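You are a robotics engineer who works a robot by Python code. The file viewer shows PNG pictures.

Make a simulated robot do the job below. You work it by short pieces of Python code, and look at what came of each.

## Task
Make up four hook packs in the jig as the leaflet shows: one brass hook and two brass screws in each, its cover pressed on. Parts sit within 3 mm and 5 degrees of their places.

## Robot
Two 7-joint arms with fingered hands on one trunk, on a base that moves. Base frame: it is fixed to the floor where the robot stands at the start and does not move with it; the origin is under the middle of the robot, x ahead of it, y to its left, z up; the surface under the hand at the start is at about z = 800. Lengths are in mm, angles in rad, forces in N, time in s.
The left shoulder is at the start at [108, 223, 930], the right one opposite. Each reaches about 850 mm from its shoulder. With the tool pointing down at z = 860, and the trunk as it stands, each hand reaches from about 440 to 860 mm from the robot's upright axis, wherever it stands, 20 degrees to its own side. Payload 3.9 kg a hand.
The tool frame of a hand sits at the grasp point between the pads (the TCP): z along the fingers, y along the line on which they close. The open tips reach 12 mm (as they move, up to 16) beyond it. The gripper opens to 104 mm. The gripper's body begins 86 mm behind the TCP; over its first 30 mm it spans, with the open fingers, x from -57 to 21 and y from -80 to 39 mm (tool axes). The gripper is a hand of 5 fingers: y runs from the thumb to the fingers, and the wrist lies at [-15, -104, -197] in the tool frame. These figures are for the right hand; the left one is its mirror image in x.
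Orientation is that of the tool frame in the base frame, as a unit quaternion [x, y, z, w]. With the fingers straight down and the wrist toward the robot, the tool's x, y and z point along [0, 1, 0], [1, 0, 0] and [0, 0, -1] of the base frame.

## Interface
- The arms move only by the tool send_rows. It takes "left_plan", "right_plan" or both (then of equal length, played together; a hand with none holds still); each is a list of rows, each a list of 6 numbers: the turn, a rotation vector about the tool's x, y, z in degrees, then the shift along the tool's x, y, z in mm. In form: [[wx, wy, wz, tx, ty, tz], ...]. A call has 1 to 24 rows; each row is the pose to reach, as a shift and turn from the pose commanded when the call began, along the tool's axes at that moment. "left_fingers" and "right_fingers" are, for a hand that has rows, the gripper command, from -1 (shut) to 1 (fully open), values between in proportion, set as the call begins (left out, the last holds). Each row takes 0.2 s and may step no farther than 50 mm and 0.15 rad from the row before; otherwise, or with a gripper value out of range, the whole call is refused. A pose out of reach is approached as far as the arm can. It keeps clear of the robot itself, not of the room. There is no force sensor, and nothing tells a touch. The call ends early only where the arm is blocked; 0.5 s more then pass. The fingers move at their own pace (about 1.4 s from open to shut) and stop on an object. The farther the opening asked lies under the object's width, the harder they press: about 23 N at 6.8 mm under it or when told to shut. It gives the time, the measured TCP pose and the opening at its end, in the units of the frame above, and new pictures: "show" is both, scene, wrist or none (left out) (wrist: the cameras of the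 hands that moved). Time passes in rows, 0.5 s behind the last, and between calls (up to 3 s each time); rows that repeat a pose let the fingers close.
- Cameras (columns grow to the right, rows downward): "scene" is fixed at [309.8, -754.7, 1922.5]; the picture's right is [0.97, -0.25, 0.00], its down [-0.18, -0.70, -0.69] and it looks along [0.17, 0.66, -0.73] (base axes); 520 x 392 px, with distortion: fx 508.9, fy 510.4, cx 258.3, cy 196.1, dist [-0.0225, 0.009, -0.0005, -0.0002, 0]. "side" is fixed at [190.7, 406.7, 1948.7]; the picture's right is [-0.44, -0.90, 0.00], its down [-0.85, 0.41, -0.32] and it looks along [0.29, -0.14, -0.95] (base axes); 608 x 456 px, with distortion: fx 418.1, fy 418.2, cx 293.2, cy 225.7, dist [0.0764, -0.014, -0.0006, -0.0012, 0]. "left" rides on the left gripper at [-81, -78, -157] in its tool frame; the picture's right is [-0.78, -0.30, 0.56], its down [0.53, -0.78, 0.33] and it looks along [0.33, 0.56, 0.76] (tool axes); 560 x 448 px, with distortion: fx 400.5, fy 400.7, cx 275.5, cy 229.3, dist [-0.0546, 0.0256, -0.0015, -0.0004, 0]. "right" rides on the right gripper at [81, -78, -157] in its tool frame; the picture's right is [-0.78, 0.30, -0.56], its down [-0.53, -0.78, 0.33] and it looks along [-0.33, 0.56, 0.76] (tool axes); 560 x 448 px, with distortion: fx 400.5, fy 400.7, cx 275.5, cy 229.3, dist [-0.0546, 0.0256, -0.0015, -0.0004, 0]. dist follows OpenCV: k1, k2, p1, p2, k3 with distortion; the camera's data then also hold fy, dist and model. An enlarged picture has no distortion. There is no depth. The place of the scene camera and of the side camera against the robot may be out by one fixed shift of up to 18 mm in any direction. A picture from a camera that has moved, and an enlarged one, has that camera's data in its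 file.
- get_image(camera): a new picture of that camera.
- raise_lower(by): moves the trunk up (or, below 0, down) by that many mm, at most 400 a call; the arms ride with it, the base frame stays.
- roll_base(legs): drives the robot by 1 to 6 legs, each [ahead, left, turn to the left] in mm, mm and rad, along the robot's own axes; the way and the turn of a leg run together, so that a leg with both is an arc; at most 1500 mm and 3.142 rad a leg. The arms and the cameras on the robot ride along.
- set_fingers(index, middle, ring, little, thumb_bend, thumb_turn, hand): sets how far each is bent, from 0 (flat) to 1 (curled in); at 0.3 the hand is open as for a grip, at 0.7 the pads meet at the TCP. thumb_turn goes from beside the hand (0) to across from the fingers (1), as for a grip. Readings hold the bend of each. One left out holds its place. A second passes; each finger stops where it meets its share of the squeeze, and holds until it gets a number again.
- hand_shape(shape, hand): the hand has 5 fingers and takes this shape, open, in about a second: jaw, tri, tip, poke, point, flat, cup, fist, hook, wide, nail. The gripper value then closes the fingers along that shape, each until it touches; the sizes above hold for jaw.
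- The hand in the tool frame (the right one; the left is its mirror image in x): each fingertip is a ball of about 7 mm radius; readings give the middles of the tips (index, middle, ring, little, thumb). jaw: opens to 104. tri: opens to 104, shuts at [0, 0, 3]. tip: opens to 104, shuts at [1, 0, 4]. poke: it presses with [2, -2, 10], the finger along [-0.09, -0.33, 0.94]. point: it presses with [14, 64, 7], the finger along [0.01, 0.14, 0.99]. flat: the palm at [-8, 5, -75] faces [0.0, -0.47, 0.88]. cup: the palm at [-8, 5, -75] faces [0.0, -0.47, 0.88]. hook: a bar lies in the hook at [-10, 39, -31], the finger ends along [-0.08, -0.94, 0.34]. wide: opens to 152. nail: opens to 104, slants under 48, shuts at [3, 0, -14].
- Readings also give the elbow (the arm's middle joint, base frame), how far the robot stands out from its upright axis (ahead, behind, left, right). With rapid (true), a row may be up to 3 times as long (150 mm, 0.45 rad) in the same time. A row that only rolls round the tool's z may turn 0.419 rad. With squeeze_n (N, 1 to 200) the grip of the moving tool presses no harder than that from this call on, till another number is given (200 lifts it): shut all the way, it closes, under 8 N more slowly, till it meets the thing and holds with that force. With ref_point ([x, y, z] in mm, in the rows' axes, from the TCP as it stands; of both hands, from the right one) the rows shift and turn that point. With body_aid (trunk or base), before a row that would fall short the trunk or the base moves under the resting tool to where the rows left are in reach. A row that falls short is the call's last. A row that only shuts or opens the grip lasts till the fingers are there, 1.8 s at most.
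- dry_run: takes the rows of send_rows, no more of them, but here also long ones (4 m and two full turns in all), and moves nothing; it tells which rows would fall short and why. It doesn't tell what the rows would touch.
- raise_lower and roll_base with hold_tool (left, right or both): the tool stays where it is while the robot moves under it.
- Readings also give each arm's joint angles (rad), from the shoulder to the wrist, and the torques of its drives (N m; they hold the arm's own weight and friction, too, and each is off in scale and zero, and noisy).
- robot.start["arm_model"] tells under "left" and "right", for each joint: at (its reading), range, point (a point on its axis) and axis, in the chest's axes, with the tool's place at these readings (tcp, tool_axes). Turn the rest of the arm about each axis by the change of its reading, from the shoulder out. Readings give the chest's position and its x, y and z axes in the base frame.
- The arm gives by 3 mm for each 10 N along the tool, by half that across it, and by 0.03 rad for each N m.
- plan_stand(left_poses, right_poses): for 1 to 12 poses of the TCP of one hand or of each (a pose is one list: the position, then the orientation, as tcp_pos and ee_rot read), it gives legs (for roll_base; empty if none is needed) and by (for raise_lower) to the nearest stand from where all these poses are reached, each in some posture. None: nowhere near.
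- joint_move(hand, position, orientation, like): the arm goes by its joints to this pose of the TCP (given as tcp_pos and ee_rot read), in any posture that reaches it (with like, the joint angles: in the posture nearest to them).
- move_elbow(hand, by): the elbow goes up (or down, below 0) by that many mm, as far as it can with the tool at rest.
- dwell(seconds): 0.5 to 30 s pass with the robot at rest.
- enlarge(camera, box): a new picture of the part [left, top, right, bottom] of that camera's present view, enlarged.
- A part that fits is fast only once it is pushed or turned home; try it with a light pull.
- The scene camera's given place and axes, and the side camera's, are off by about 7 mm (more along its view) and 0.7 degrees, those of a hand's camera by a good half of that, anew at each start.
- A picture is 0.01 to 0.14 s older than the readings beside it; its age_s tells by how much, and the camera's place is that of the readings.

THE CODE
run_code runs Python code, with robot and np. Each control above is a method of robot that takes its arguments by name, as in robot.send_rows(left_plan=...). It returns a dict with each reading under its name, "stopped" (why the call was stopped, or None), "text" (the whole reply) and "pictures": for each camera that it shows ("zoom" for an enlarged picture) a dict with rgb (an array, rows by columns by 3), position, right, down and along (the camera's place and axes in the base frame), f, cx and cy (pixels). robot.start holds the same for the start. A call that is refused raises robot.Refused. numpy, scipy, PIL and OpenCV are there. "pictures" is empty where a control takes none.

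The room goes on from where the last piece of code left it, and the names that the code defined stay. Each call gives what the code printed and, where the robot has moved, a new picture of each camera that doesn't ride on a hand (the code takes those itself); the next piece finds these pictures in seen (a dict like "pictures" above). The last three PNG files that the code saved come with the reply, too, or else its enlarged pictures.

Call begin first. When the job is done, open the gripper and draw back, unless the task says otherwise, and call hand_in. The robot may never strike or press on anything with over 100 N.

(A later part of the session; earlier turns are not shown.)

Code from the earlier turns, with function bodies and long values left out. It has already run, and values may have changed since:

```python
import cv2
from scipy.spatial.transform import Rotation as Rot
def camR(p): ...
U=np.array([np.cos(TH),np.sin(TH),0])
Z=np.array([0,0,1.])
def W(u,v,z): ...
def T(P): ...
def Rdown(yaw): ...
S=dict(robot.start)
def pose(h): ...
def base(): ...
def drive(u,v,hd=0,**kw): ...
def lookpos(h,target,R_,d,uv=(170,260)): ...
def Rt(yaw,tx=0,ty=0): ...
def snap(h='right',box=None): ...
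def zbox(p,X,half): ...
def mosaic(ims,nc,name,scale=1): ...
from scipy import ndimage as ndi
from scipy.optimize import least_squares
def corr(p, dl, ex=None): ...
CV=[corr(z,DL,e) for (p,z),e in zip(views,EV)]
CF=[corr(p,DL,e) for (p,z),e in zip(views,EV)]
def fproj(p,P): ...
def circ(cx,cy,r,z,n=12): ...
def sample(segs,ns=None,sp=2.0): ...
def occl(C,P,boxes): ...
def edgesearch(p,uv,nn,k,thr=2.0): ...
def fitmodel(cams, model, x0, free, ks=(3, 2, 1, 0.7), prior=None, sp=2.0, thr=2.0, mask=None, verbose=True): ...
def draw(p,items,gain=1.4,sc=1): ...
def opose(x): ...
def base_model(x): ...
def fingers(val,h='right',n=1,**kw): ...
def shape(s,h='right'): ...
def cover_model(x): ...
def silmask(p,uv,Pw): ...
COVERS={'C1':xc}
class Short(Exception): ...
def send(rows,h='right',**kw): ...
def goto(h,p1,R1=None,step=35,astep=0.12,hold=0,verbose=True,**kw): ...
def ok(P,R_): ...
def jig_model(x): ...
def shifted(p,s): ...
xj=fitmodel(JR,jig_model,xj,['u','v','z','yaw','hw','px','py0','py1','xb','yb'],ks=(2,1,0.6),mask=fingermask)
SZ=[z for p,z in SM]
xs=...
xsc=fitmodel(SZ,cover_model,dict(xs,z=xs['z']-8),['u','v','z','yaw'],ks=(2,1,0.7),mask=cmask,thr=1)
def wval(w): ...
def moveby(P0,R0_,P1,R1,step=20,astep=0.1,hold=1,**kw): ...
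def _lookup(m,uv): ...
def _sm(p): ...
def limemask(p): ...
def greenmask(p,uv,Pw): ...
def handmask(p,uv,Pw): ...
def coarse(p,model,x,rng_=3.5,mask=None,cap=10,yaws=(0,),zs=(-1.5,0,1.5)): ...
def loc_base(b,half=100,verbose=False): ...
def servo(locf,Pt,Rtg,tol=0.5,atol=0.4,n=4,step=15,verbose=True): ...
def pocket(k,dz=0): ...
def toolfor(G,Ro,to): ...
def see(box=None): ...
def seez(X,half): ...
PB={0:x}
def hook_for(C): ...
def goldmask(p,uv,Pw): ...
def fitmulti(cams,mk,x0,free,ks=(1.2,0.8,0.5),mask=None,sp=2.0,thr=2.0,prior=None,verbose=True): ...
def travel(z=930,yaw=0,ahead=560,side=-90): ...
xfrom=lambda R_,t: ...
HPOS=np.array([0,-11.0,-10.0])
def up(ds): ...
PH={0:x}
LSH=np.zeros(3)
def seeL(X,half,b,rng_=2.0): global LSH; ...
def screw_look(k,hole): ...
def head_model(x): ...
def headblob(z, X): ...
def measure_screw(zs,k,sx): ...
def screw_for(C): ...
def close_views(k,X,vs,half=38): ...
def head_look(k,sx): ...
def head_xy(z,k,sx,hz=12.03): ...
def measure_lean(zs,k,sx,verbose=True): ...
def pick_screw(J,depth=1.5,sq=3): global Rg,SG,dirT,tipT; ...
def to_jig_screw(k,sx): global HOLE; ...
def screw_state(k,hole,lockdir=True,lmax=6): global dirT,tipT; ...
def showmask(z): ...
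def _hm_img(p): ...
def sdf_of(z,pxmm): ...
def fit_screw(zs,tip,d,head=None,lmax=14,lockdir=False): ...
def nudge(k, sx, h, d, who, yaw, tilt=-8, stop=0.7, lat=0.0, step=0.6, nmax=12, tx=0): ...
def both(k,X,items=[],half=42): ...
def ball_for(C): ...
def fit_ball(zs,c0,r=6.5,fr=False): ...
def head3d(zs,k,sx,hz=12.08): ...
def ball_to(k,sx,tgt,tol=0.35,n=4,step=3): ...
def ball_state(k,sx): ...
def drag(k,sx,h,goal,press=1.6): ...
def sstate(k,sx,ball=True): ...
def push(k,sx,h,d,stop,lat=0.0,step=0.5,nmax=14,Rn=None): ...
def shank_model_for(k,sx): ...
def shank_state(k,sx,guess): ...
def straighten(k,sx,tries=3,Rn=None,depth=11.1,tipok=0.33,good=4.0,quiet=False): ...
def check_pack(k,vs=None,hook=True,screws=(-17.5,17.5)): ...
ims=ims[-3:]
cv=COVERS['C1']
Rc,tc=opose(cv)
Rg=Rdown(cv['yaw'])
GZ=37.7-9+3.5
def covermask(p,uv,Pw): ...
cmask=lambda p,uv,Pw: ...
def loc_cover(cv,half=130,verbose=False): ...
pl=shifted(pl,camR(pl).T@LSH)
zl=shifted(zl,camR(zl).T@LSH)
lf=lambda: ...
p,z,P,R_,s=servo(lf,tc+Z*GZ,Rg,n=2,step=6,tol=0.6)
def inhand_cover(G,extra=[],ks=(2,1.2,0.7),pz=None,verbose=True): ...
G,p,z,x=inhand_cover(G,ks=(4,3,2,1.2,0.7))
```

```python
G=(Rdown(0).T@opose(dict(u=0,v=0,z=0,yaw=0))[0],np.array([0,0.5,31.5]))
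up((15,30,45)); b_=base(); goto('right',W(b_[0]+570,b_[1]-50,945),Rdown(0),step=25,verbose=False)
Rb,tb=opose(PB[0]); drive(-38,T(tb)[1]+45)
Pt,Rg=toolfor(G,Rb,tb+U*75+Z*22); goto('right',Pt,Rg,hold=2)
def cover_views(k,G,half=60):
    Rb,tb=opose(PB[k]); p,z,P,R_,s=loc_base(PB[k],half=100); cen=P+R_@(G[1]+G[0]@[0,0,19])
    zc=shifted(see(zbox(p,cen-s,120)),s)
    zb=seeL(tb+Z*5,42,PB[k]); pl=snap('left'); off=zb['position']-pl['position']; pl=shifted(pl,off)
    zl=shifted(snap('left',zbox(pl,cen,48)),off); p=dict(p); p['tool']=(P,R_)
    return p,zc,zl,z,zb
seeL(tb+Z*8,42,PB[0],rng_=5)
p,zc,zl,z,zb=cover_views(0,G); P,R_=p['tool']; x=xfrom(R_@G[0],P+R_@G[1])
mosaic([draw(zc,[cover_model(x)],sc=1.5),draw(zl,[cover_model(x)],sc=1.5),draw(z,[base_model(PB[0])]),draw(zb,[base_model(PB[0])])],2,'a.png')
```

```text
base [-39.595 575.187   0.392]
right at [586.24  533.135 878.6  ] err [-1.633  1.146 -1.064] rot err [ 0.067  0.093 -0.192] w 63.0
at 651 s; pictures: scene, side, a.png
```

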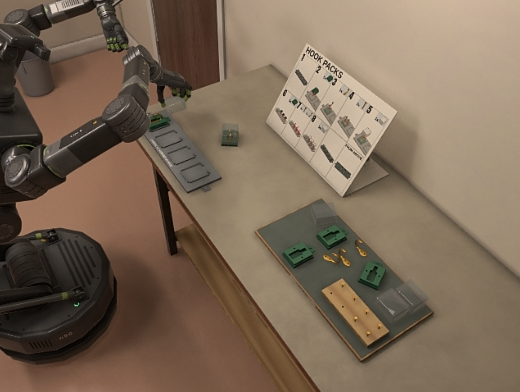

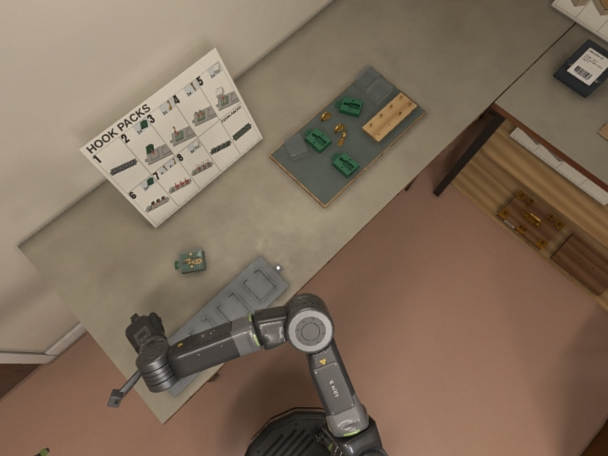

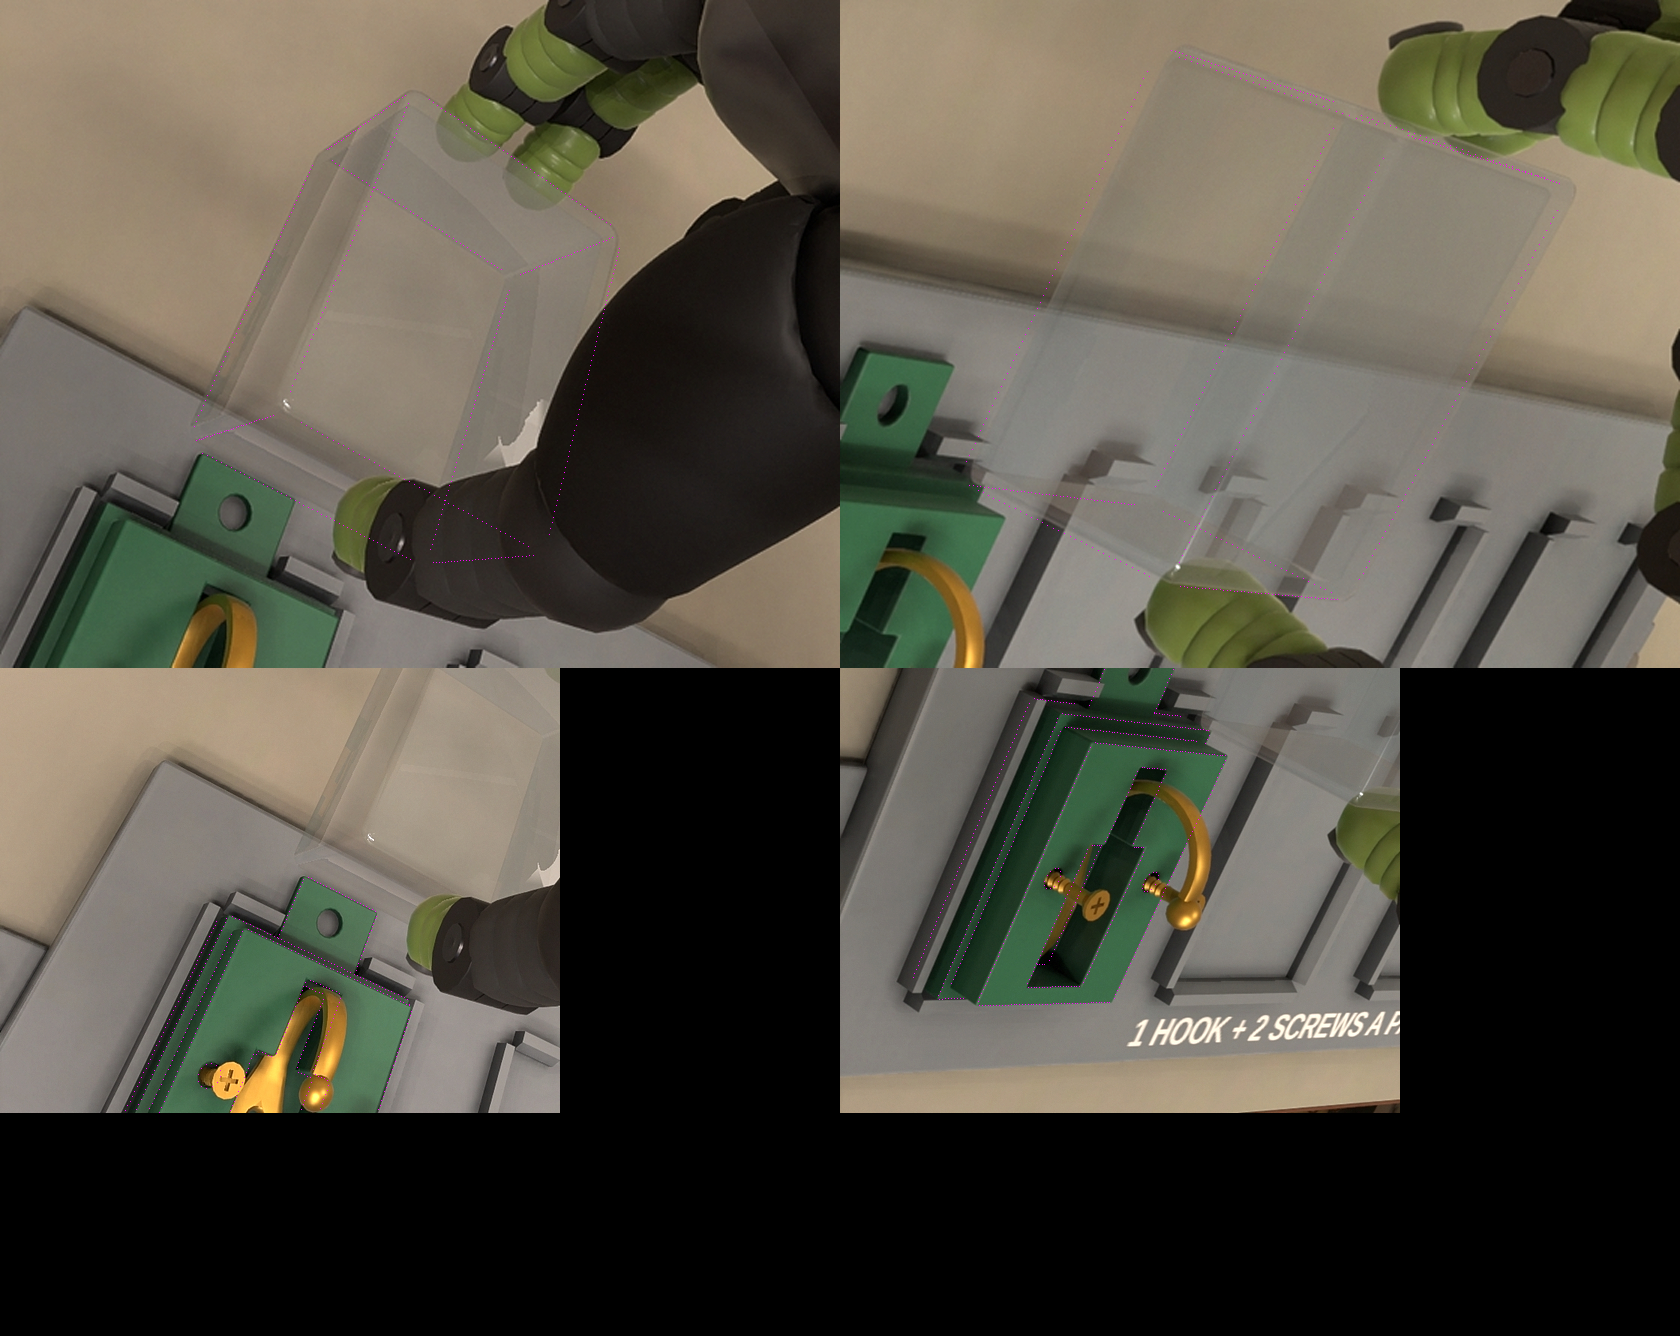

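```python
CR=dict(A=27.0,B=33.0,H=38.0,rt=2.0,rb=1.0)
EDG=[(0,1),(1,2),(2,3),(3,0),(4,5),(5,6),(6,7),(7,4),(0,4),(1,5),(2,6),(3,7)]
def cover_sil(x,C,sel=None):
    d=dict(CR);d.update(x); R_,t=opose(d); c=R_.T@(np.array(C)-t); sg=np.array([(-1,-1),(1,-1),(1,1),(-1,1)]); out={}
    def corners(r,rb): return np.vstack([np.c_[sg*[d['A']-rb,d['B']-rb],[rb]*4],np.c_[sg*[d['A']-r,d['B']-r],[d['H']-r]*4]])
    cen=np.array([0,0,d['H']/2])
    for e,(i,j) in enumerate(EDG):
        r=d['rb'] if e<4 else d['rt']; K=corners(r,r); a,b=K[i],K[j]; n=np.cross(b-a,a-c);n/=np.linalg.norm(n)
        if n@(a-cen)<0: n=-n
        if (sel is None and ((K-a)@n).max()<1e-3) or (sel is not None and e in sel): out[e]=((a+n*r)@R_.T+t,(b+n*r)@R_.T+t,R_@n)
    return out
def edge_meas(p,a,b,n,k,mask,npc=3,inner=0):
    # signed offsets (mm, outward +) of the outline for pieces of the edge a-b
    L=np.linalg.norm(b-a); res=[]; s=np.arange(-k-0.6,k+0.61,0.08)
    if '_f' not in p: p['_f']=cv2.GaussianBlur(np.array(p['rgb']).astype(np.float32),(0,0),0.7)
    H,Wd=p['_f'].shape[:2]
    for q_ in range(npc):
        t=np.linspace(0.03+0.94*q_/npc,0.03+0.94*(q_+1)/npc,max(8,int(L/npc*3))); Pc=a+(b-a)*t[:,None]; uv0=fproj(p,Pc)
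        okk=(uv0[:,0]>8)&(uv0[:,0]<Wd-8)&(uv0[:,1]>8)&(uv0[:,1]<H-8)&mask(p,uv0,Pc)
        if okk.mean()<0.35: continue
        t=t[okk];Pc=Pc[okk]; uv=fproj(p,(Pc[:,None]+n*s[None,:,None]).reshape(-1,3)).reshape(len(t),len(s),2).astype(np.float32)
        im=cv2.remap(p['_f'],uv[...,0],uv[...,1],cv2.INTER_LINEAR,borderMode=cv2.BORDER_REPLICATE)
        g=im[:,8:]-im[:,:-8]; g=np.sort(g,0); m=len(g)//4; g=g[m:len(g)-m].mean(0); g=np.linalg.norm(g,axis=1); ss=s[4:-4]
        pk=np.where((g[1:-1]>=g[:-2])&(g[1:-1]>=g[2:])&(g[1:-1]>1.6)&(abs(ss[1:-1])<=k))[0]+1
        if len(pk)==0: continue
        w=np.minimum(g[pk],9)*np.exp(-0.5*(ss[pk]/k)**2)*np.exp(0.25*ss[pk]); i=pk[w.argmax()]
        lo,hi=max(0,i-4),min(len(g),i+5); ww=np.maximum(g[lo:hi]-g[i]*0.6,0); off=(ww*ss[lo:hi]).sum()/ww.sum()
        res.append((t.mean(),a+(b-a)*t.mean()+n*off,min(1,g[i]/5)*np.sqrt(okk.mean()),off))
    return res
def fit_cover(cams,x0,free,ks=(2.5,1.5,0.8,0.6),prior=None,mask=covermask,verbose=True,skip=None):
    x=dict(x0)
    for k in ks:
        M=[]
        for ci,p in enumerate(cams):
            for e,(a,b,n) in cover_sil(x,p['position']).items():
                if skip and e in skip: continue
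                for t,Pm,w,off in edge_meas(p,a,b,n,k,mask): M.append((ci,e,Pm,w))
        def res(v):
            xx=dict(x);xx.update(zip(free,v)); out=[]
            for ci,p in enumerate(cams):
                ms=[m for m in M if m[0]==ci]
                if not ms: continue
                E=cover_sil(xx,p['position'],{m[1] for m in ms}); C=np.array(p['position'])
                for _,e,Pm,w in ms:
                    a,b,n=E[e]; nn=np.cross(a-C,b-C);nn/=np.linalg.norm(nn);nn*=np.sign(nn@n); out.append((Pm-C)@nn*w)
            if prior: out+=[(xx[kk]-x0[kk])/s*0.05 for kk,s in prior.items() if kk in free for _ in range(4)]
            return np.array(out)
        s=least_squares(res,[x[kk] for kk in free],loss='cauchy',f_scale=max(0.15,k*0.25)); x.update(zip(free,map(float,s.x)))
    r=s.fun[:len(M)]; x['_q']=(len(M),float(np.median(abs(r))),int((abs(r)>0.35).sum()))
    if verbose: print('cover fit n',len(M),'med %.2f'%np.median(abs(r)),'bad',int((abs(r)>0.35).sum()),{kk:round(x[kk],2) for kk in free})
    return x
def silpts(x,p): return ([(a,b) for a,b,n in cover_sil(x,p['position']).values()],[],np.eye(3),np.zeros(3))
xc2=fit_cover(CV+CF[:12],dict(COVERS['C1'],**CR),['u','v','yaw','A','B','H','rt','rb'],ks=(1.2,0.8,0.6))
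xs2=fit_cover(SZ,dict(xsc,**{k:xc2[k] for k in CR}),['u','v','z','yaw'],ks=(1.2,0.8,0.6)); print(xs)
CR.update({k:xc2[k] for k in CR})
x=fit_cover([zc,zl],xfrom(R_@G[0],P+R_@G[1]),['u','v','z','yaw','rx','ry'],ks=(3.5,2.5,1.5,0.8,0.6),prior=dict(u=2,v=2,z=2,yaw=2,rx=3,ry=3))
Ro,to=opose(x); G=(R_.T@Ro,R_.T@(to-P)); print(G[1])
mosaic([draw(zz,[silpts(x,zz)],sc=1.5) for zz in(zc,zl)],2,'a.png')
```

```text
cover fit n 329 med 0.08 bad 15 {'u': 599.98, 'v': -258.24, 'yaw': -9.26, 'A': 26.96, 'B': 32.96, 'H': 38.02, 'rt': 2.61, 'rb': 1.01}
cover fit n 56 med 0.11 bad 6 {'u': 692.97, 'v': 338.96, 'z': 809.17, 'yaw': 55.52}
{'u': 693.0171640258641, 'v': 338.7912551190835, 'z': 817.2724418293536, 'yaw': 55.78457975729882}
cover fit n 22 med 0.09 bad 3 {'u': 588.76, 'v': 532.34, 'z': 847.62, 'yaw': -0.7, 'rx': 0.53, 'ry': 1.02}
[ 0.983  1.565 30.163]
at 651 s; pictures: a.png
```

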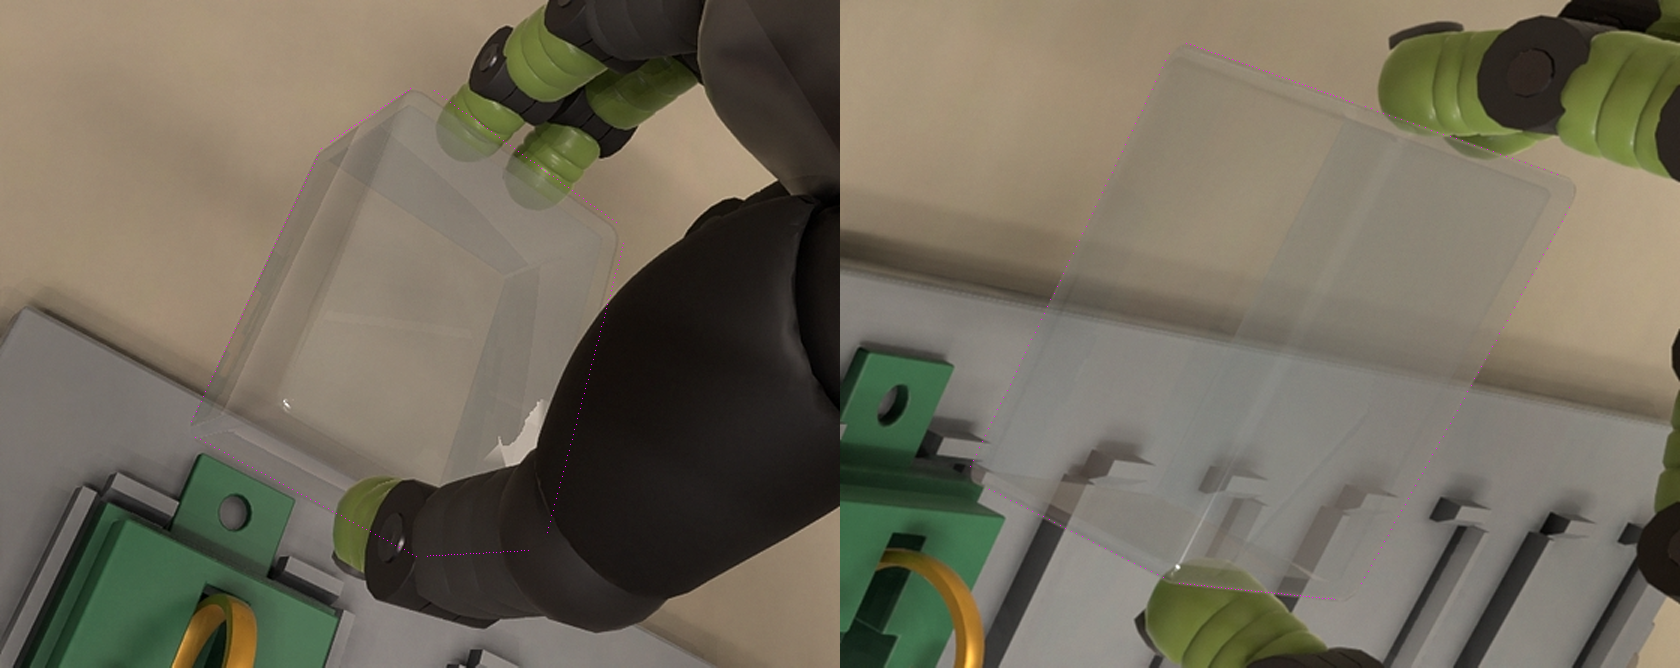

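```python
pl=snap('left'); pl=shifted(pl,camR(pl).T@LSH); zj=snap('left',zbox(pl,pocket(1)[1],100)); zj=shifted(zj,camR(zj).T@LSH)
jm=lambda p,uv,Pw: ~greenmask(p,uv,Pw)&covermask(p,uv,Pw)
xq=dict(xj,rx=0,ry=0,bottom=False); xq=fitmodel([zj],jig_model,xq,['u','v','z','yaw','rx','ry'],ks=(1.5,1,0.8,0.6),mask=jm)
Rq=opose(xj)[0]@opose(xq)[0].T   # world rotation to apply to the camera
dL=Rot.from_matrix(camR(zj)@Rq@camR(zj).T).as_rotvec(); print(np.degrees(dL))
xq2=fitmodel([zb],base_model,PB[0],['u','v','z','yaw','rx','ry'],ks=(0.8,0.5),mask=greenmask); print(np.degrees(Rot.from_matrix(camR(zb)@opose(PB[0])[0]@opose(xq2)[0].T@camR(zb).T).as_rotvec()))
mosaic([draw(zj,[jig_model(xq)],sc=2)],1,'a.png')
```

```text
fit n 798 inl 628 med 0.100 {'u': 515.07, 'v': 391.1, 'z': 809.29, 'yaw': 0.31, 'rx': 0.1, 'ry': 0.1}
[-0.063  0.124 -0.069]
fit n 330 inl 277 med 0.064 {'u': 513.46, 'v': 532.32, 'z': 826.37, 'yaw': 0.25, 'rx': 0.09, 'ry': 0.11}
[-0.056  0.139 -0.062]
at 651 s; pictures: a.png
```

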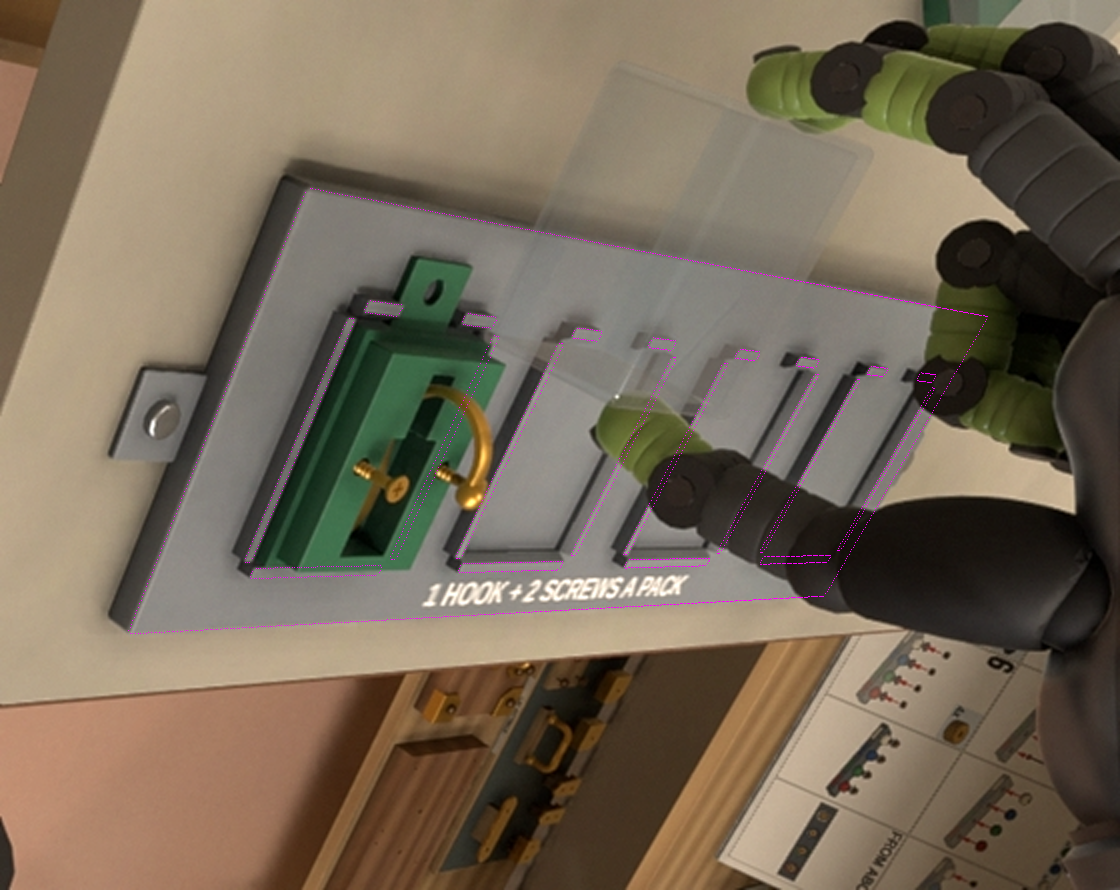

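```python
_snap0=snap
def snap(h='right',box=None):
    p=_snap0(h,box); return corr(p,np.r_[dL,0,0,0]) if h=='left' else p
seeL(tb+Z*8,42,PB[0],rng_=5)
def cover_state(k,ks=(1.5,0.8,0.6),prior=dict(u=1,v=1,z=1,yaw=1.5,rx=1.5,ry=1.5),skip=None,update=True):
    global G
    Rb,tb=opose(PB[k]); p,zc,zl,z,zb=cover_views(k,G); P,R_=p['tool']
    x=fit_cover([zc,zl],xfrom(R_@G[0],P+R_@G[1]),['u','v','z','yaw','rx','ry'],ks=ks,prior=prior,verbose=False,skip=skip)
    Ro,to=opose(x); G2=(R_.T@Ro,R_.T@(to-P))
    print('cover vs base',Rb.T@(to-tb),np.degrees(Rot.from_matrix(Rb.T@Ro).as_rotvec()),'| dG',G2[1]-G[1],np.degrees(Rot.from_matrix(G2[0]@G[0].T).as_rotvec()),'q',np.round(x['_q'],2))
    if update: G=G2
    return P,R_,x,[draw(zz,[silpts(x,zz)]) for zz in(zc,zl)]
P,R_,x,ims=cover_state(0)
Pt,Rg=toolfor(G,Rb,tb+U*75+Z*36); moveby(P,R_,Pt,Rg,step=10)
Pt,Rg=toolfor(G,Rb,tb+Z*34); goto('right',Pt,Rg,step=15,hold=2,verbose=False)
P,R_,x,ims=cover_state(0); a=ims
for hgt in(20,10):
    Pt,Rg=toolfor(G,Rb,tb+Z*hgt); moveby(P,R_,Pt,Rg,step=4,hold=2); P,R_,x,ims=cover_state(0); a+=ims
mosaic([a[i] for i in(0,2,4,1,3,5)],3,'a.png')
```

```text
cover vs base [ 0.149 75.322 21.198] [ 0.436  0.978 -1.043] | dG [-0.064 -0.063  0.279] [ 0.108 -0.04   0.002] q [22.   0.1  2. ]
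cover vs base [ 0.775  0.286 33.849] [-0.995 -0.584 -0.039] | dG [-0.329 -0.253  1.058] [ 0.937 -0.273 -0.108] q [21.    0.06  2.  ]
cover vs base [ 0.145 -0.051 18.122] [ 1.101  0.171 -0.027] | dG [-0.257  0.451  1.118] [-0.978  0.075 -0.047] q [22.    0.07  0.  ]
cover vs base [-0.153  0.586 10.379] [ 0.225 -0.318 -0.304] | dG [-0.146  0.488  1.214] [ 0.034 -0.397  0.245] q [23.    0.04  0.  ]
at 656 s; pictures: scene, side, a.png
```

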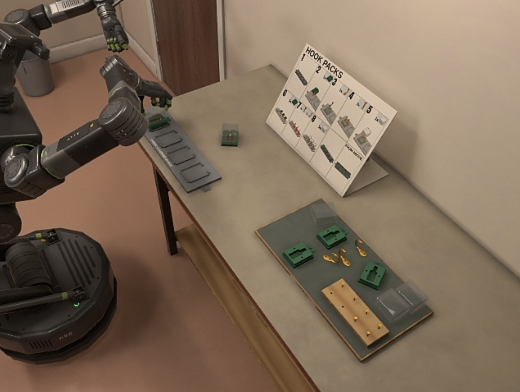

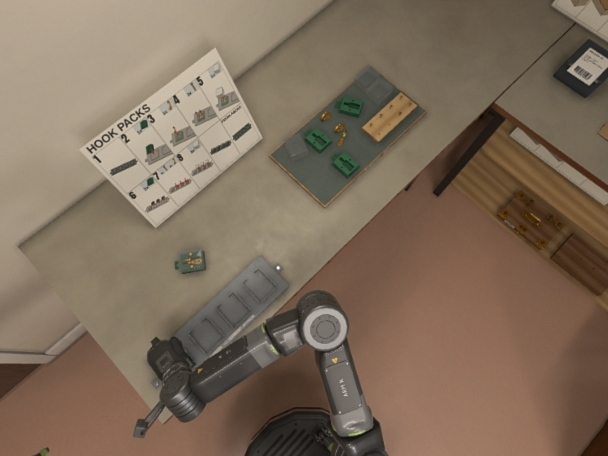

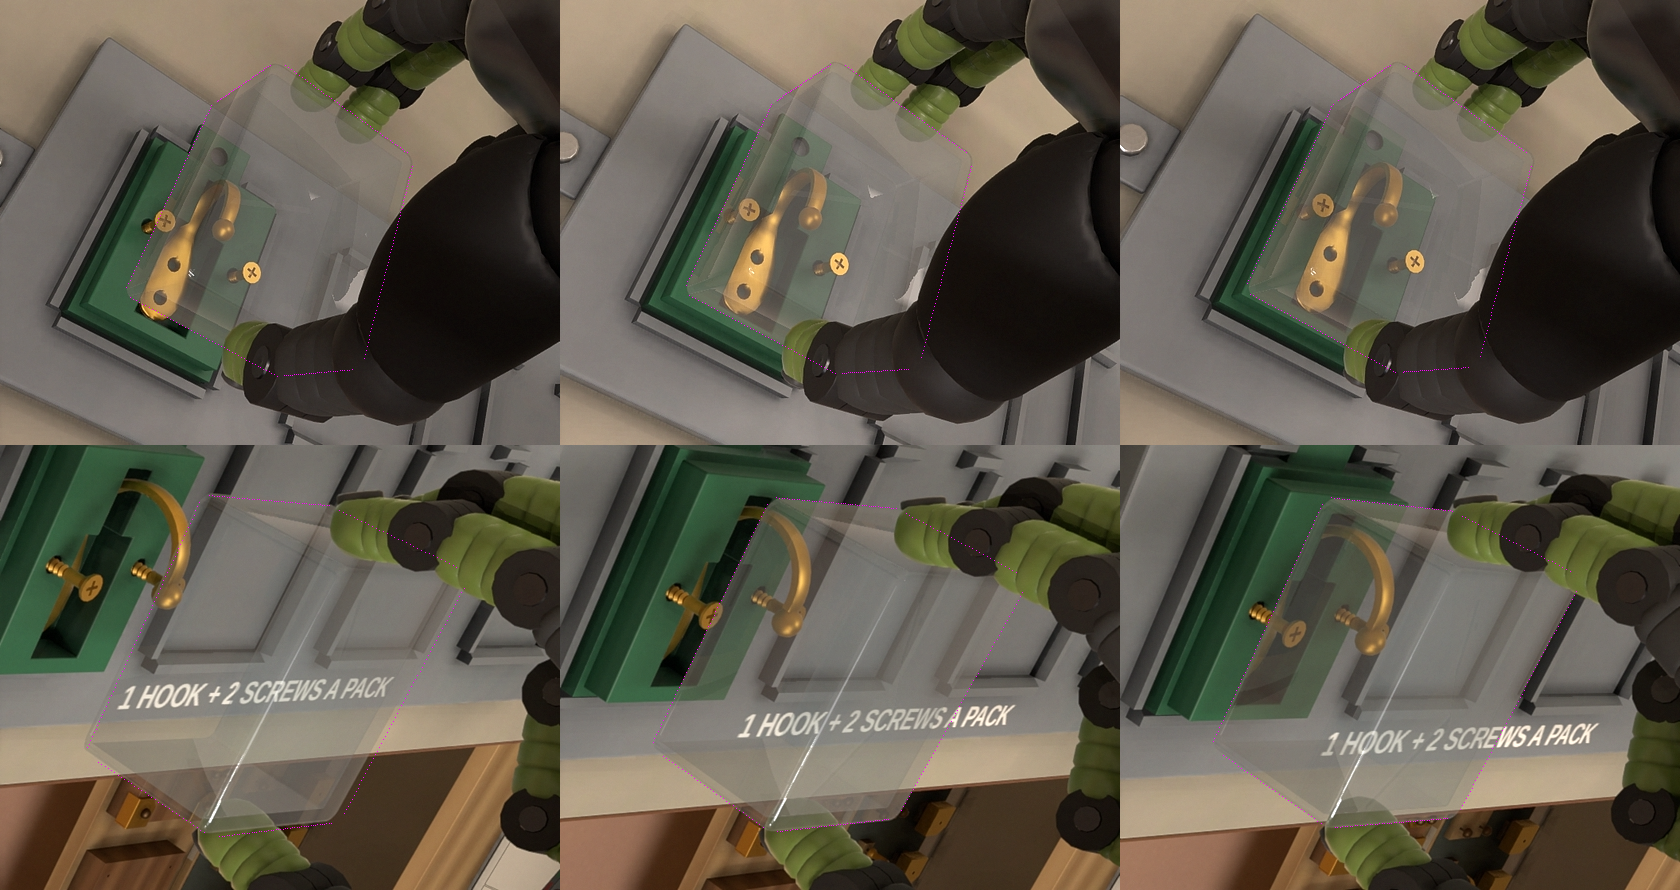

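```python
def greenmask(p,uv,Pw):
    if '_gm' not in p:
        g=_sm(p); m=(g[...,1]>g[...,0]*1.09+1)&(g[...,0]<g[...,2]*1.25+2)
        p['_gm']=ndi.binary_dilation(ndi.binary_opening(m,iterations=2),iterations=4)&~ndi.binary_dilation(limemask(p),iterations=5)
    return _lookup(p['_gm'],uv)
for i in range(2):
    p,z,P,R_,s=loc_base(PB[0],verbose=True); print(T(s))
    P,R_,x,ims=cover_state(0); print(G[1])
zb=seeL(tb+Z*5,42,PB[0])
mosaic([draw(z,[base_model(PB[0])],sc=1.5),draw(zb,[base_model(PB[0]),silpts(x,zb)],sc=1.5)],2,'a.png')
```

```text
fit n 164 inl 138 med 0.056 {'u': 513.27, 'v': 531.95, 'z': 826.22}
[ 0.105  0.044 -0.056]
cover vs base [-0.036  0.45  10.204] [ 0.1   -0.145 -0.544] | dG [ 0.397 -0.602 -1.605] [0.125 0.176 0.238] q [23.    0.05  1.  ]
[ 0.584  1.587 32.226]
fit n 164 inl 138 med 0.058 {'u': 513.26, 'v': 531.96, 'z': 826.26}
[ 0.115  0.035 -0.097]
cover vs base [-0.093  0.461 10.199] [ 0.083 -0.101 -0.574] | dG [0.046 0.012 0.021] [0.016 0.044 0.03 ] q [23.    0.05  0.  ]
[ 0.63   1.599 32.247]
at 656 s; pictures: a.png
```

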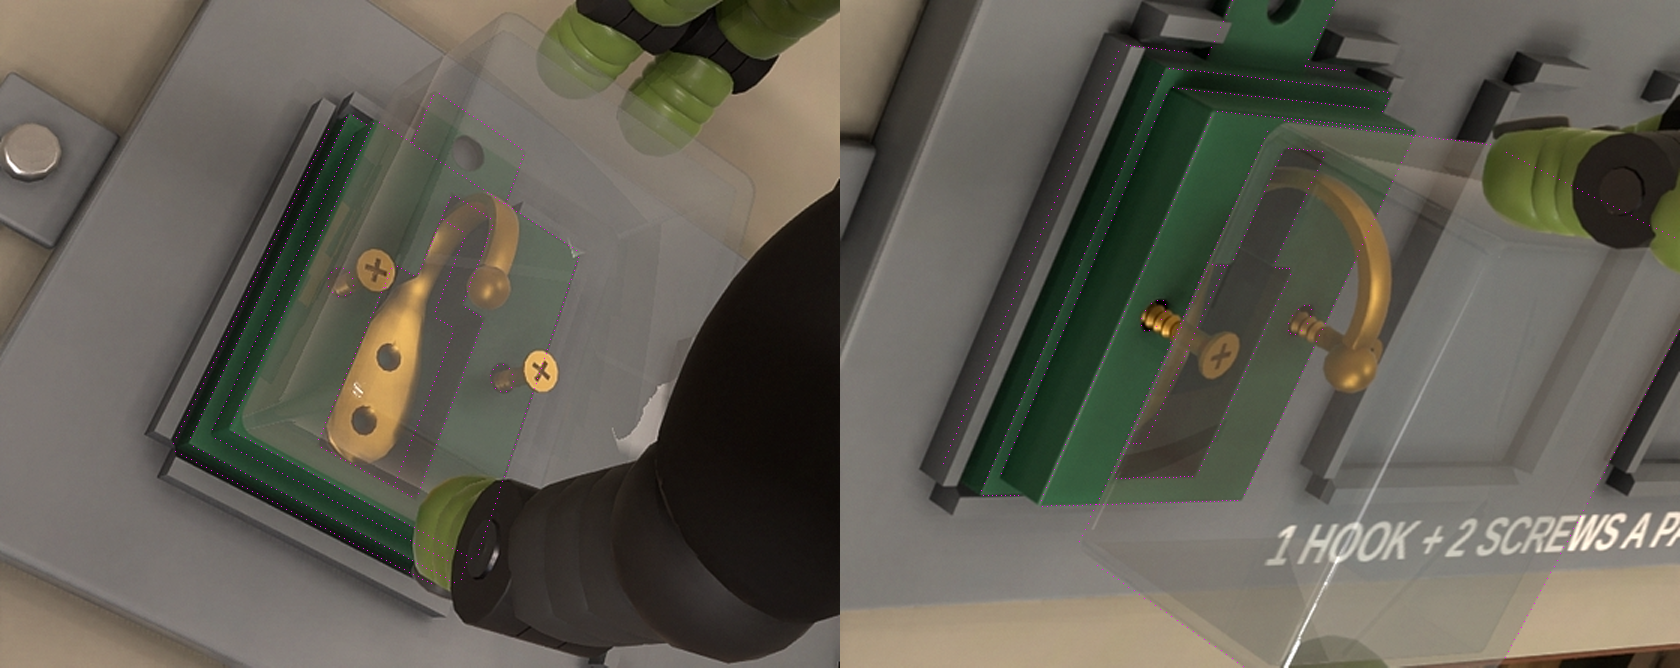

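```python
def cover_err(k,x):
    Rb,tb=opose(PB[k]); Ro,to=opose(x); return Rb.T@(to-tb),np.degrees(Rot.from_matrix(Rb.T@Ro).as_rotvec())
def cover_to(k,hgt,st,tol=0.3,atol=0.45,n=6,step=3):
    Rb,tb=opose(PB[k]); P,R_,x,ims=st
    for it in range(n):
        e,er=cover_err(k,x)
        if abs(e[:2]).max()<tol and abs(e[2]-hgt)<0.7 and abs(er[2])<atol and abs(er[:2]).max()<atol*1.5: break
        Pt,Rg=toolfor(G,Rb,tb+Z*hgt)
        if abs(er).max()<0.3: Rg=R_; Pt=P+Rb@(np.array([0,0,hgt])-e)
        gain=1.0 if np.linalg.norm(Pt-P)>1.5 else 0.75
        moveby(P,R_,P+(Pt-P)*gain,Rg,step=step,hold=2); P,R_,x,ims=st=cover_state(k,ks=(1.0,0.6))
    return st
st=cover_to(0,2.0,(P,R_,x,ims)); a=st[3]
P,R_,x,ims=st; e,er=cover_err(0,x)
if abs(e[:2]).max()<0.5:
    moveby(P,R_,P-Z*(e[2]+2),R_,step=0.7,hold=2); st=cover_state(0,ks=(1.5,1.0,0.6)); a=a+st[3]; print(S['right_fingertips'])
mosaic(a,2,'a.png')
```

```text
cover vs base [ 11.689  11.051 -40.188] [-0.778 -0.025  0.606] | dG [-0.434  0.163  0.887] [ 0.564 -0.083 -0.542] q [13.    0.04  0.  ]
cover vs base [-12.175 -12.107  43.65 ] [ 0.241 -0.158 -0.174] | dG [ 0.256 -0.384 -1.143] [-0.516 -0.258  0.108] q [20.    0.06  0.  ]
cover vs base [ 11.572  10.738 -39.14 ] [-1.382  0.464 -0.311] | dG [ 0.147 -0.25  -0.1  ] [1.621 0.633 0.146] q [14.    0.05  1.  ]
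cover vs base [-10.844  -9.825  43.446] [ 1.805 -0.905  0.485] | dG [-0.102  0.154 -0.213] [-1.789 -0.797 -0.196] q [20.    0.06  0.  ]
cover vs base [ 14.006  13.019 -47.061] [-0.476  0.36   0.254] | dG [-0.056  0.105 -0.032] [ 0.78   0.513 -0.359] q [16.    0.07  3.  ]
cover vs base [-13.72  -13.166  50.479] [ 0.375 -1.641 -0.954] | dG [ 0.157 -0.678 -0.801] [-0.421 -1.572  0.684] q [19.    0.09  2.  ]
at 676 s; pictures: scene, side, a.png
```

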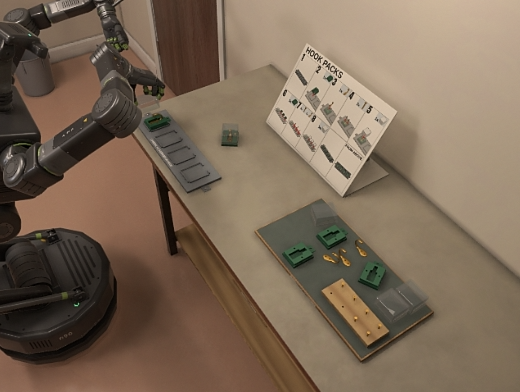

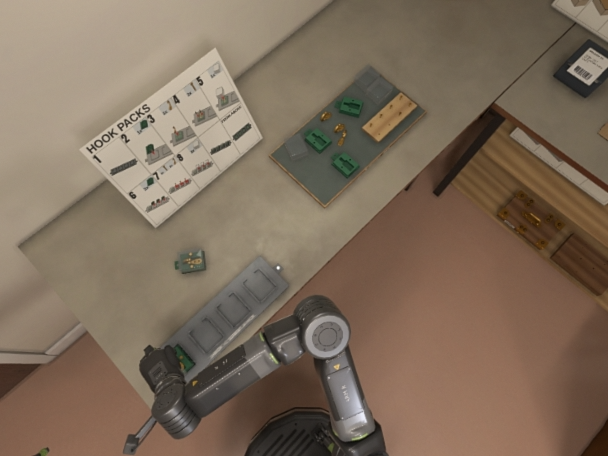

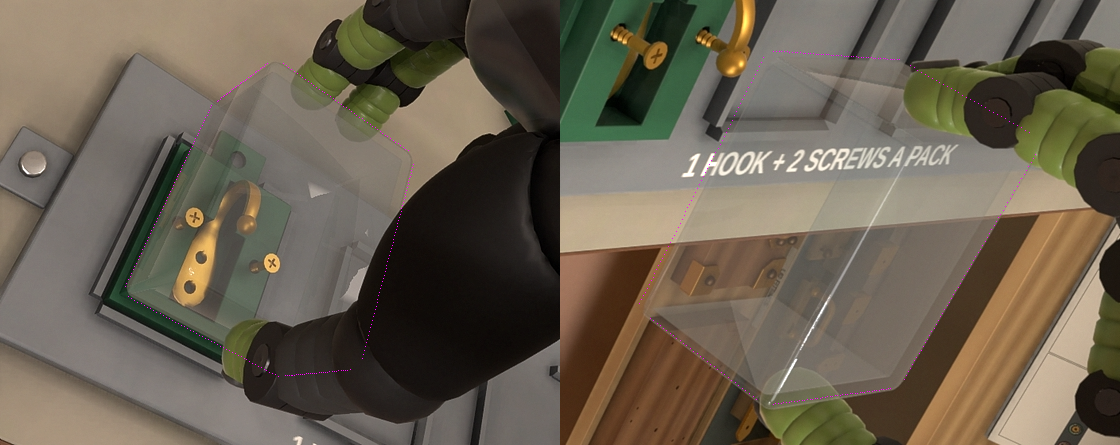

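```python
def fitmodel(cams,model,x0,free,ks=(3,2,1,0.7),prior=None,sp=2.0,thr=2.0,mask=None,verbose=True,xp=None):
    x=dict(x0); xp=xp or x0
    for kmm in ks:
        segs,boxes,R_,t=model(x); P,D,ns=sample(segs,sp=sp); M=[]
        for p in cams:
            C=R_.T@(np.array(p['position'])-t); vis=occl(C,P,boxes)
            Pw=P@R_.T+t; uv=fproj(p,Pw); d2=fproj(p,Pw+D@R_.T*0.5)-uv; ln=np.linalg.norm(d2,axis=1); nn=np.stack([-d2[:,1],d2[:,0]],1)/(ln[:,None]+1e-9)
            H,Wd=p['rgb'].shape[:2]; pxmm=p['f']/np.linalg.norm(C)
            vis&=(uv[:,0]>3)&(uv[:,0]<Wd-4)&(uv[:,1]>3)&(uv[:,1]<H-4)&(ln>0.1*pxmm)
            if mask is not None: vis&=mask(p,uv,Pw)
            idx=np.where(vis)[0]
            if len(idx)==0: continue
            off,ok_,st=edgesearch(p,uv[idx],nn[idx],max(2,np.ceil(kmm*pxmm)),thr); idx=idx[ok_]
            M.append((p,idx,uv[idx]+nn[idx]*off[ok_,None],nn[idx],pxmm,np.sqrt(np.minimum(st[ok_]/8,1))))
        nm=sum(len(m[1]) for m in M)
        def res(v):
            xx=dict(x);xx.update(zip(free,v)); segs,_,R_,t=model(xx); Pw=sample(segs,ns)[0]@R_.T+t
            out=[((fproj(p,Pw[idx])-m)*nn).sum(1)/pxmm*w for p,idx,m,nn,pxmm,w in M]
            if prior: out.append(np.repeat([(xx[k]-xp[k])/s*0.01 for k,s in prior.items() if k in free],200))
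            return np.concatenate(out)
        s=least_squares(res,[x[k] for k in free],loss='cauchy',f_scale=max(0.12,kmm*0.25))
        x.update(zip(free,map(float,s.x)))
    r=s.fun[:nm]; x['_n']=int((abs(r)<0.25).sum())
    if verbose: print('fit n',nm,'inl',x['_n'],'med %.3f'%np.median(abs(r)),{k:round(x[k],2) for k in free})
    return x
def reg(ps,model,x,ks=(0.8,0.5),mask=handmask,free=('u','v','z'),verbose=False,thr=2.0,rng_=2.0):
    if isinstance(ps,dict): ps=[ps]
    x1=coarse(ps[0],model,x,rng_,mask,zs=(0,)); sg=0.6 if rng_<4 else 3
    x2=fitmodel(ps,model,x1,list(free),ks=ks,mask=mask,verbose=verbose,prior=dict(u=sg,v=sg,z=sg),thr=thr,xp=x)
    s=W(x['u']-x2['u'],x['v']-x2['v'],x['z']-x2['z'])
    if np.linalg.norm(s)>rng_*1.5+1.5 or x2['_n']<25: raise Short('registration doubtful %s %d'%(T(s),x2['_n']))
    return s
PS={}
def pack_model_for(k,C):
    Rb,tb=opose(PB[k]); segs,boxes,_,_=base_model(PB[k]); segs=list(segs)
    def add(m,sel=lambda a,b:True):
        s2,_,R_,t=m
        for a,b in s2:
            a,b=Rb.T@(R_@a+t-tb),Rb.T@(R_@b+t-tb)
            if sel(a,b): segs.append((a,b))
    if k in PH: add(hook_for(C)(PH[k]))
    add(jig_model(dict(xj,bottom=False,pockets=[k])),lambda a,b: abs(a[2]+10.85)<2)
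    return lambda x:(segs,boxes)+opose(x)
def loc_pack(k,half=105,verbose=False):
    p,z=seez(opose(PB[k])[1],half); s=reg(z,pack_model_for(k,z['position']),PB[k],verbose=verbose,mask=covermask,rng_=1.5); return p,shifted(z,s),p['tool'][0]+s,p['tool'][1],s
p,z,P,R_,s=loc_pack(0,verbose=True); print(T(s),T(P))
goto('right',pose('right')[0]+U*90+Z*5,None,hold=1)
zs=[seeL(tb+Z*8,42,PB[0])]; p,z2,P,R_,s=loc_base(PB[0],verbose=True); zs.append(shifted(see(zbox(p,tb+Z*6-s,50)),s))
xs_=[measure_lean(zs[::-1],0,sx) for sx in(-17.5,17.5)]
mosaic([draw(z,[pack_model_for(0,z['position'])(PB[0])])]+[draw(zz,[screw_for(zz['position'])(xx) for xx in xs_]+[hook_for(zz['position'])(PH[0])]) for zz in zs],3,'a.png')
```

```text
fit n 540 inl 299 med 0.192 {'u': 513.49, 'v': 532.64, 'z': 826.0}
[-0.111 -0.646  0.168] [497.588 546.214 910.304]
right at [587.78  546.935 915.7  ] err [0.189 0.242 0.4  ] rot err [0.16  0.026 0.   ] w 63.0
fit n 191 inl 131 med 0.144 {'u': 513.47, 'v': 532.99, 'z': 826.52}
Traceback (most recent call last):
  File "code98", line 50, in <module>
    xs_=[measure_lean(zs[::-1],0,sx) for sx in(-17.5,17.5)]
         ~~~~~~~~~~~~^^^^^^^^^^^^^^^
  File "code66", line 6, in measure_lean
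    x=fitmulti(zs,screw_for,x,['u','v','z','rx','ry'],ks=(0.6,0.4),mask=goldmask,sp=0.25,verbose=False)
  File "code42", line 47, in fitmulti
    s=least_squares(res,[x[k] for k in free],loss='cauchy',f_scale=max(0.15,kmm*0.25),max_nfev=12)
  File "code42", line 44, in res
    segs,_,R_,t=model(xx); Pw=sample(segs,ns)[0][idx]@R_.T+t; out.append(((fproj(p,Pw)-m)*nn).sum(1)/pxmm*w)
                              ~~~~~~~~~~~~~~~~~~^^^^^
IndexError: index 84 is out of bounds for axis 0 with size 84
at 678 s; pictures: scene, side, 2280_zoom.png, 2282_zoom.png, 2283_zoom.png
```

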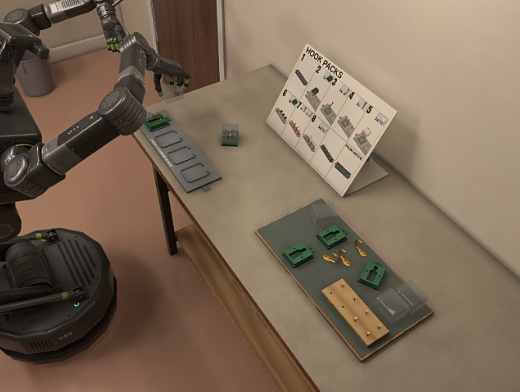

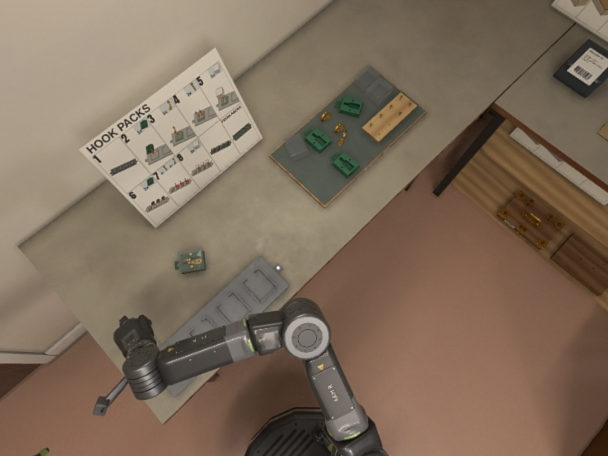

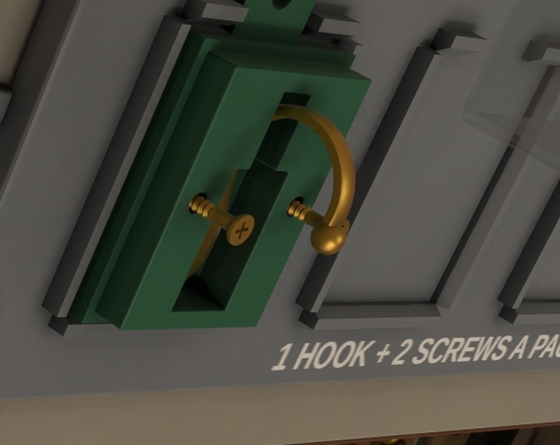

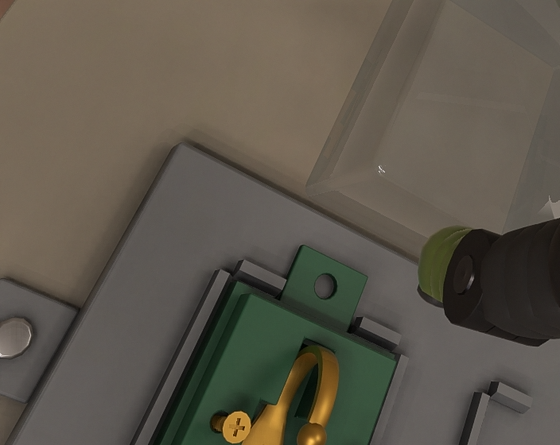

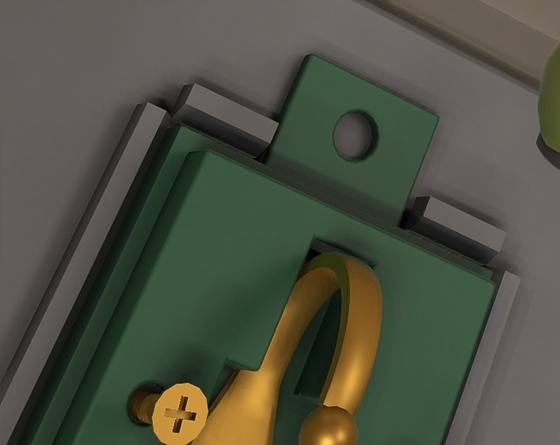

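```python
def screw_for(C):
    C=np.array(C,float); memo={}
    def m(x):
        R_,t=opose(x); c=R_.T@(C-t); n=np.array([-c[1],c[0],0]);n/=np.linalg.norm(n); r=x.get('r',1.6); r2=x.get('r2',1.6)
        segs=circ(0,0,x.get('hr',3.47),0,14)
        if 'l0' not in memo: memo['l0']=max(3.0,3.6/(np.hypot(c[0],c[1])/c[2]))
        l0=memo['l0']
        for sg in(1,-1):
            if l0<7.5: segs.append((sg*n*r-Z*l0,sg*n*r-Z*8))
            if max(l0,8)<11.5: segs.append((sg*n*r2-Z*max(l0,8),sg*n*r2-Z*12))
        return segs,[],R_,t
    return m
def resurvey(k,vs,uv=(165,265),minz=885,half=54,hook=True,screws=(-17.5,17.5),cover=False):
    Rb,tb=opose(PB[k]); ws=[]; cs=[]
    for a in vs:
        R_=Rt(*a[:3]);P=lookpos('right',tb+Z*6,R_,a[3],uv)
        if P[2]<minz or not ok(P,R_): print('skip',a,T(P));continue
        goto('right',P,R_,hold=2,verbose=False); p,z=seez(tb,100*300/a[3]); c=see(zbox(p,tb+Z*6,half*300/a[3]))
        s=reg(z,jig_model,dict(xj,bottom=False),mask=lambda p,uv,Pw: ~greenmask(p,uv,Pw)&covermask(p,uv,Pw),rng_=1.2); ws.append(shifted(z,s)); cs.append(shifted(c,s))
    xb=fitmodel(ws,base_model,PB[k],['u','v','z','yaw','rx','ry'],ks=(1.2,0.8,0.5),mask=greenmask,verbose=False); Rp,tp=pocket(k,16.6)
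    print('base in pocket',Rp.T@(opose(xb)[1]-tp),'yaw %.2f'%(xb['yaw']-xj['yaw']),'tilt %.2f %.2f'%(xb['rx'],xb['ry']))
    PB[k]=dict(u=xb['u'],v=xb['v'],z=xb['z'],yaw=xb['yaw']); Rb,tb=opose(PB[k])
    zs=[shifted(c,reg(w,base_model,PB[k],mask=greenmask,rng_=1.0)) for w,c in zip(ws,cs)]
    xs_=[measure_lean(zs,k,sx) for sx in screws]; x=None; it=[]
    if hook:
        x=fitmulti(zs,hook_for,PH.get(k,xfrom(Rb,tb+Rb@HPOS)),['u','v','z','yaw','rx','ry'],ks=(1.8,1,0.6),mask=goldmask,verbose=False); Ro,to=opose(x); PH[k]=x
        print('hook off',Rb.T@(to-tb)-HPOS,np.degrees(Rot.from_matrix(Rb.T@Ro).as_rotvec()))
    if cover:
        xc_=fit_cover(ws,dict(PB[k],z=PB[k]['z']-7.5,rx=0,ry=0),['u','v','z','yaw','rx','ry'],ks=(3,1.5,0.8,0.6),verbose=False); print('cover',cover_err(k,xc_),xc_['_q'])
        return [draw(z,[silpts(xc_,z)]) for z in ws]+[draw(z,[screw_for(z['position'])(xx) for xx in xs_]) for z in zs]
    return [draw(z,[screw_for(z['position'])(xx) for xx in xs_]+([hook_for(z['position'])(x)] if x else [])) for z in zs]
up((10,20,30))
HV=[(-15,-8,-10,370),(30,-10,-8,370),(80,-10,0,370)]
mosaic(resurvey(0,HV,uv=(125,260),minz=915),3,'a.png')
```

```text
base in pocket [-0.593 -0.711  0.027] yaw 0.02 tilt 0.16 0.07
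screw 0 -17.5 head [ 0.666 -0.283 12.124] lean [-0.368 -0.296] = 0.5 deg rim [ 0.743 -0.221] tip [ 0.82  -0.159] views 3 [0.071 0.077]
screw 0 17.5 head [ 0.396 -0.58  12.3  ] lean [ 0.587 -0.487] = 0.8 deg rim [ 0.273 -0.478] tip [ 0.15  -0.376] views 3 [0.126 0.048]
hook off [-1.051  0.715 -0.081] [ 0.335 -0.148  0.799]
at 685 s; pictures: scene, side, a.png
```

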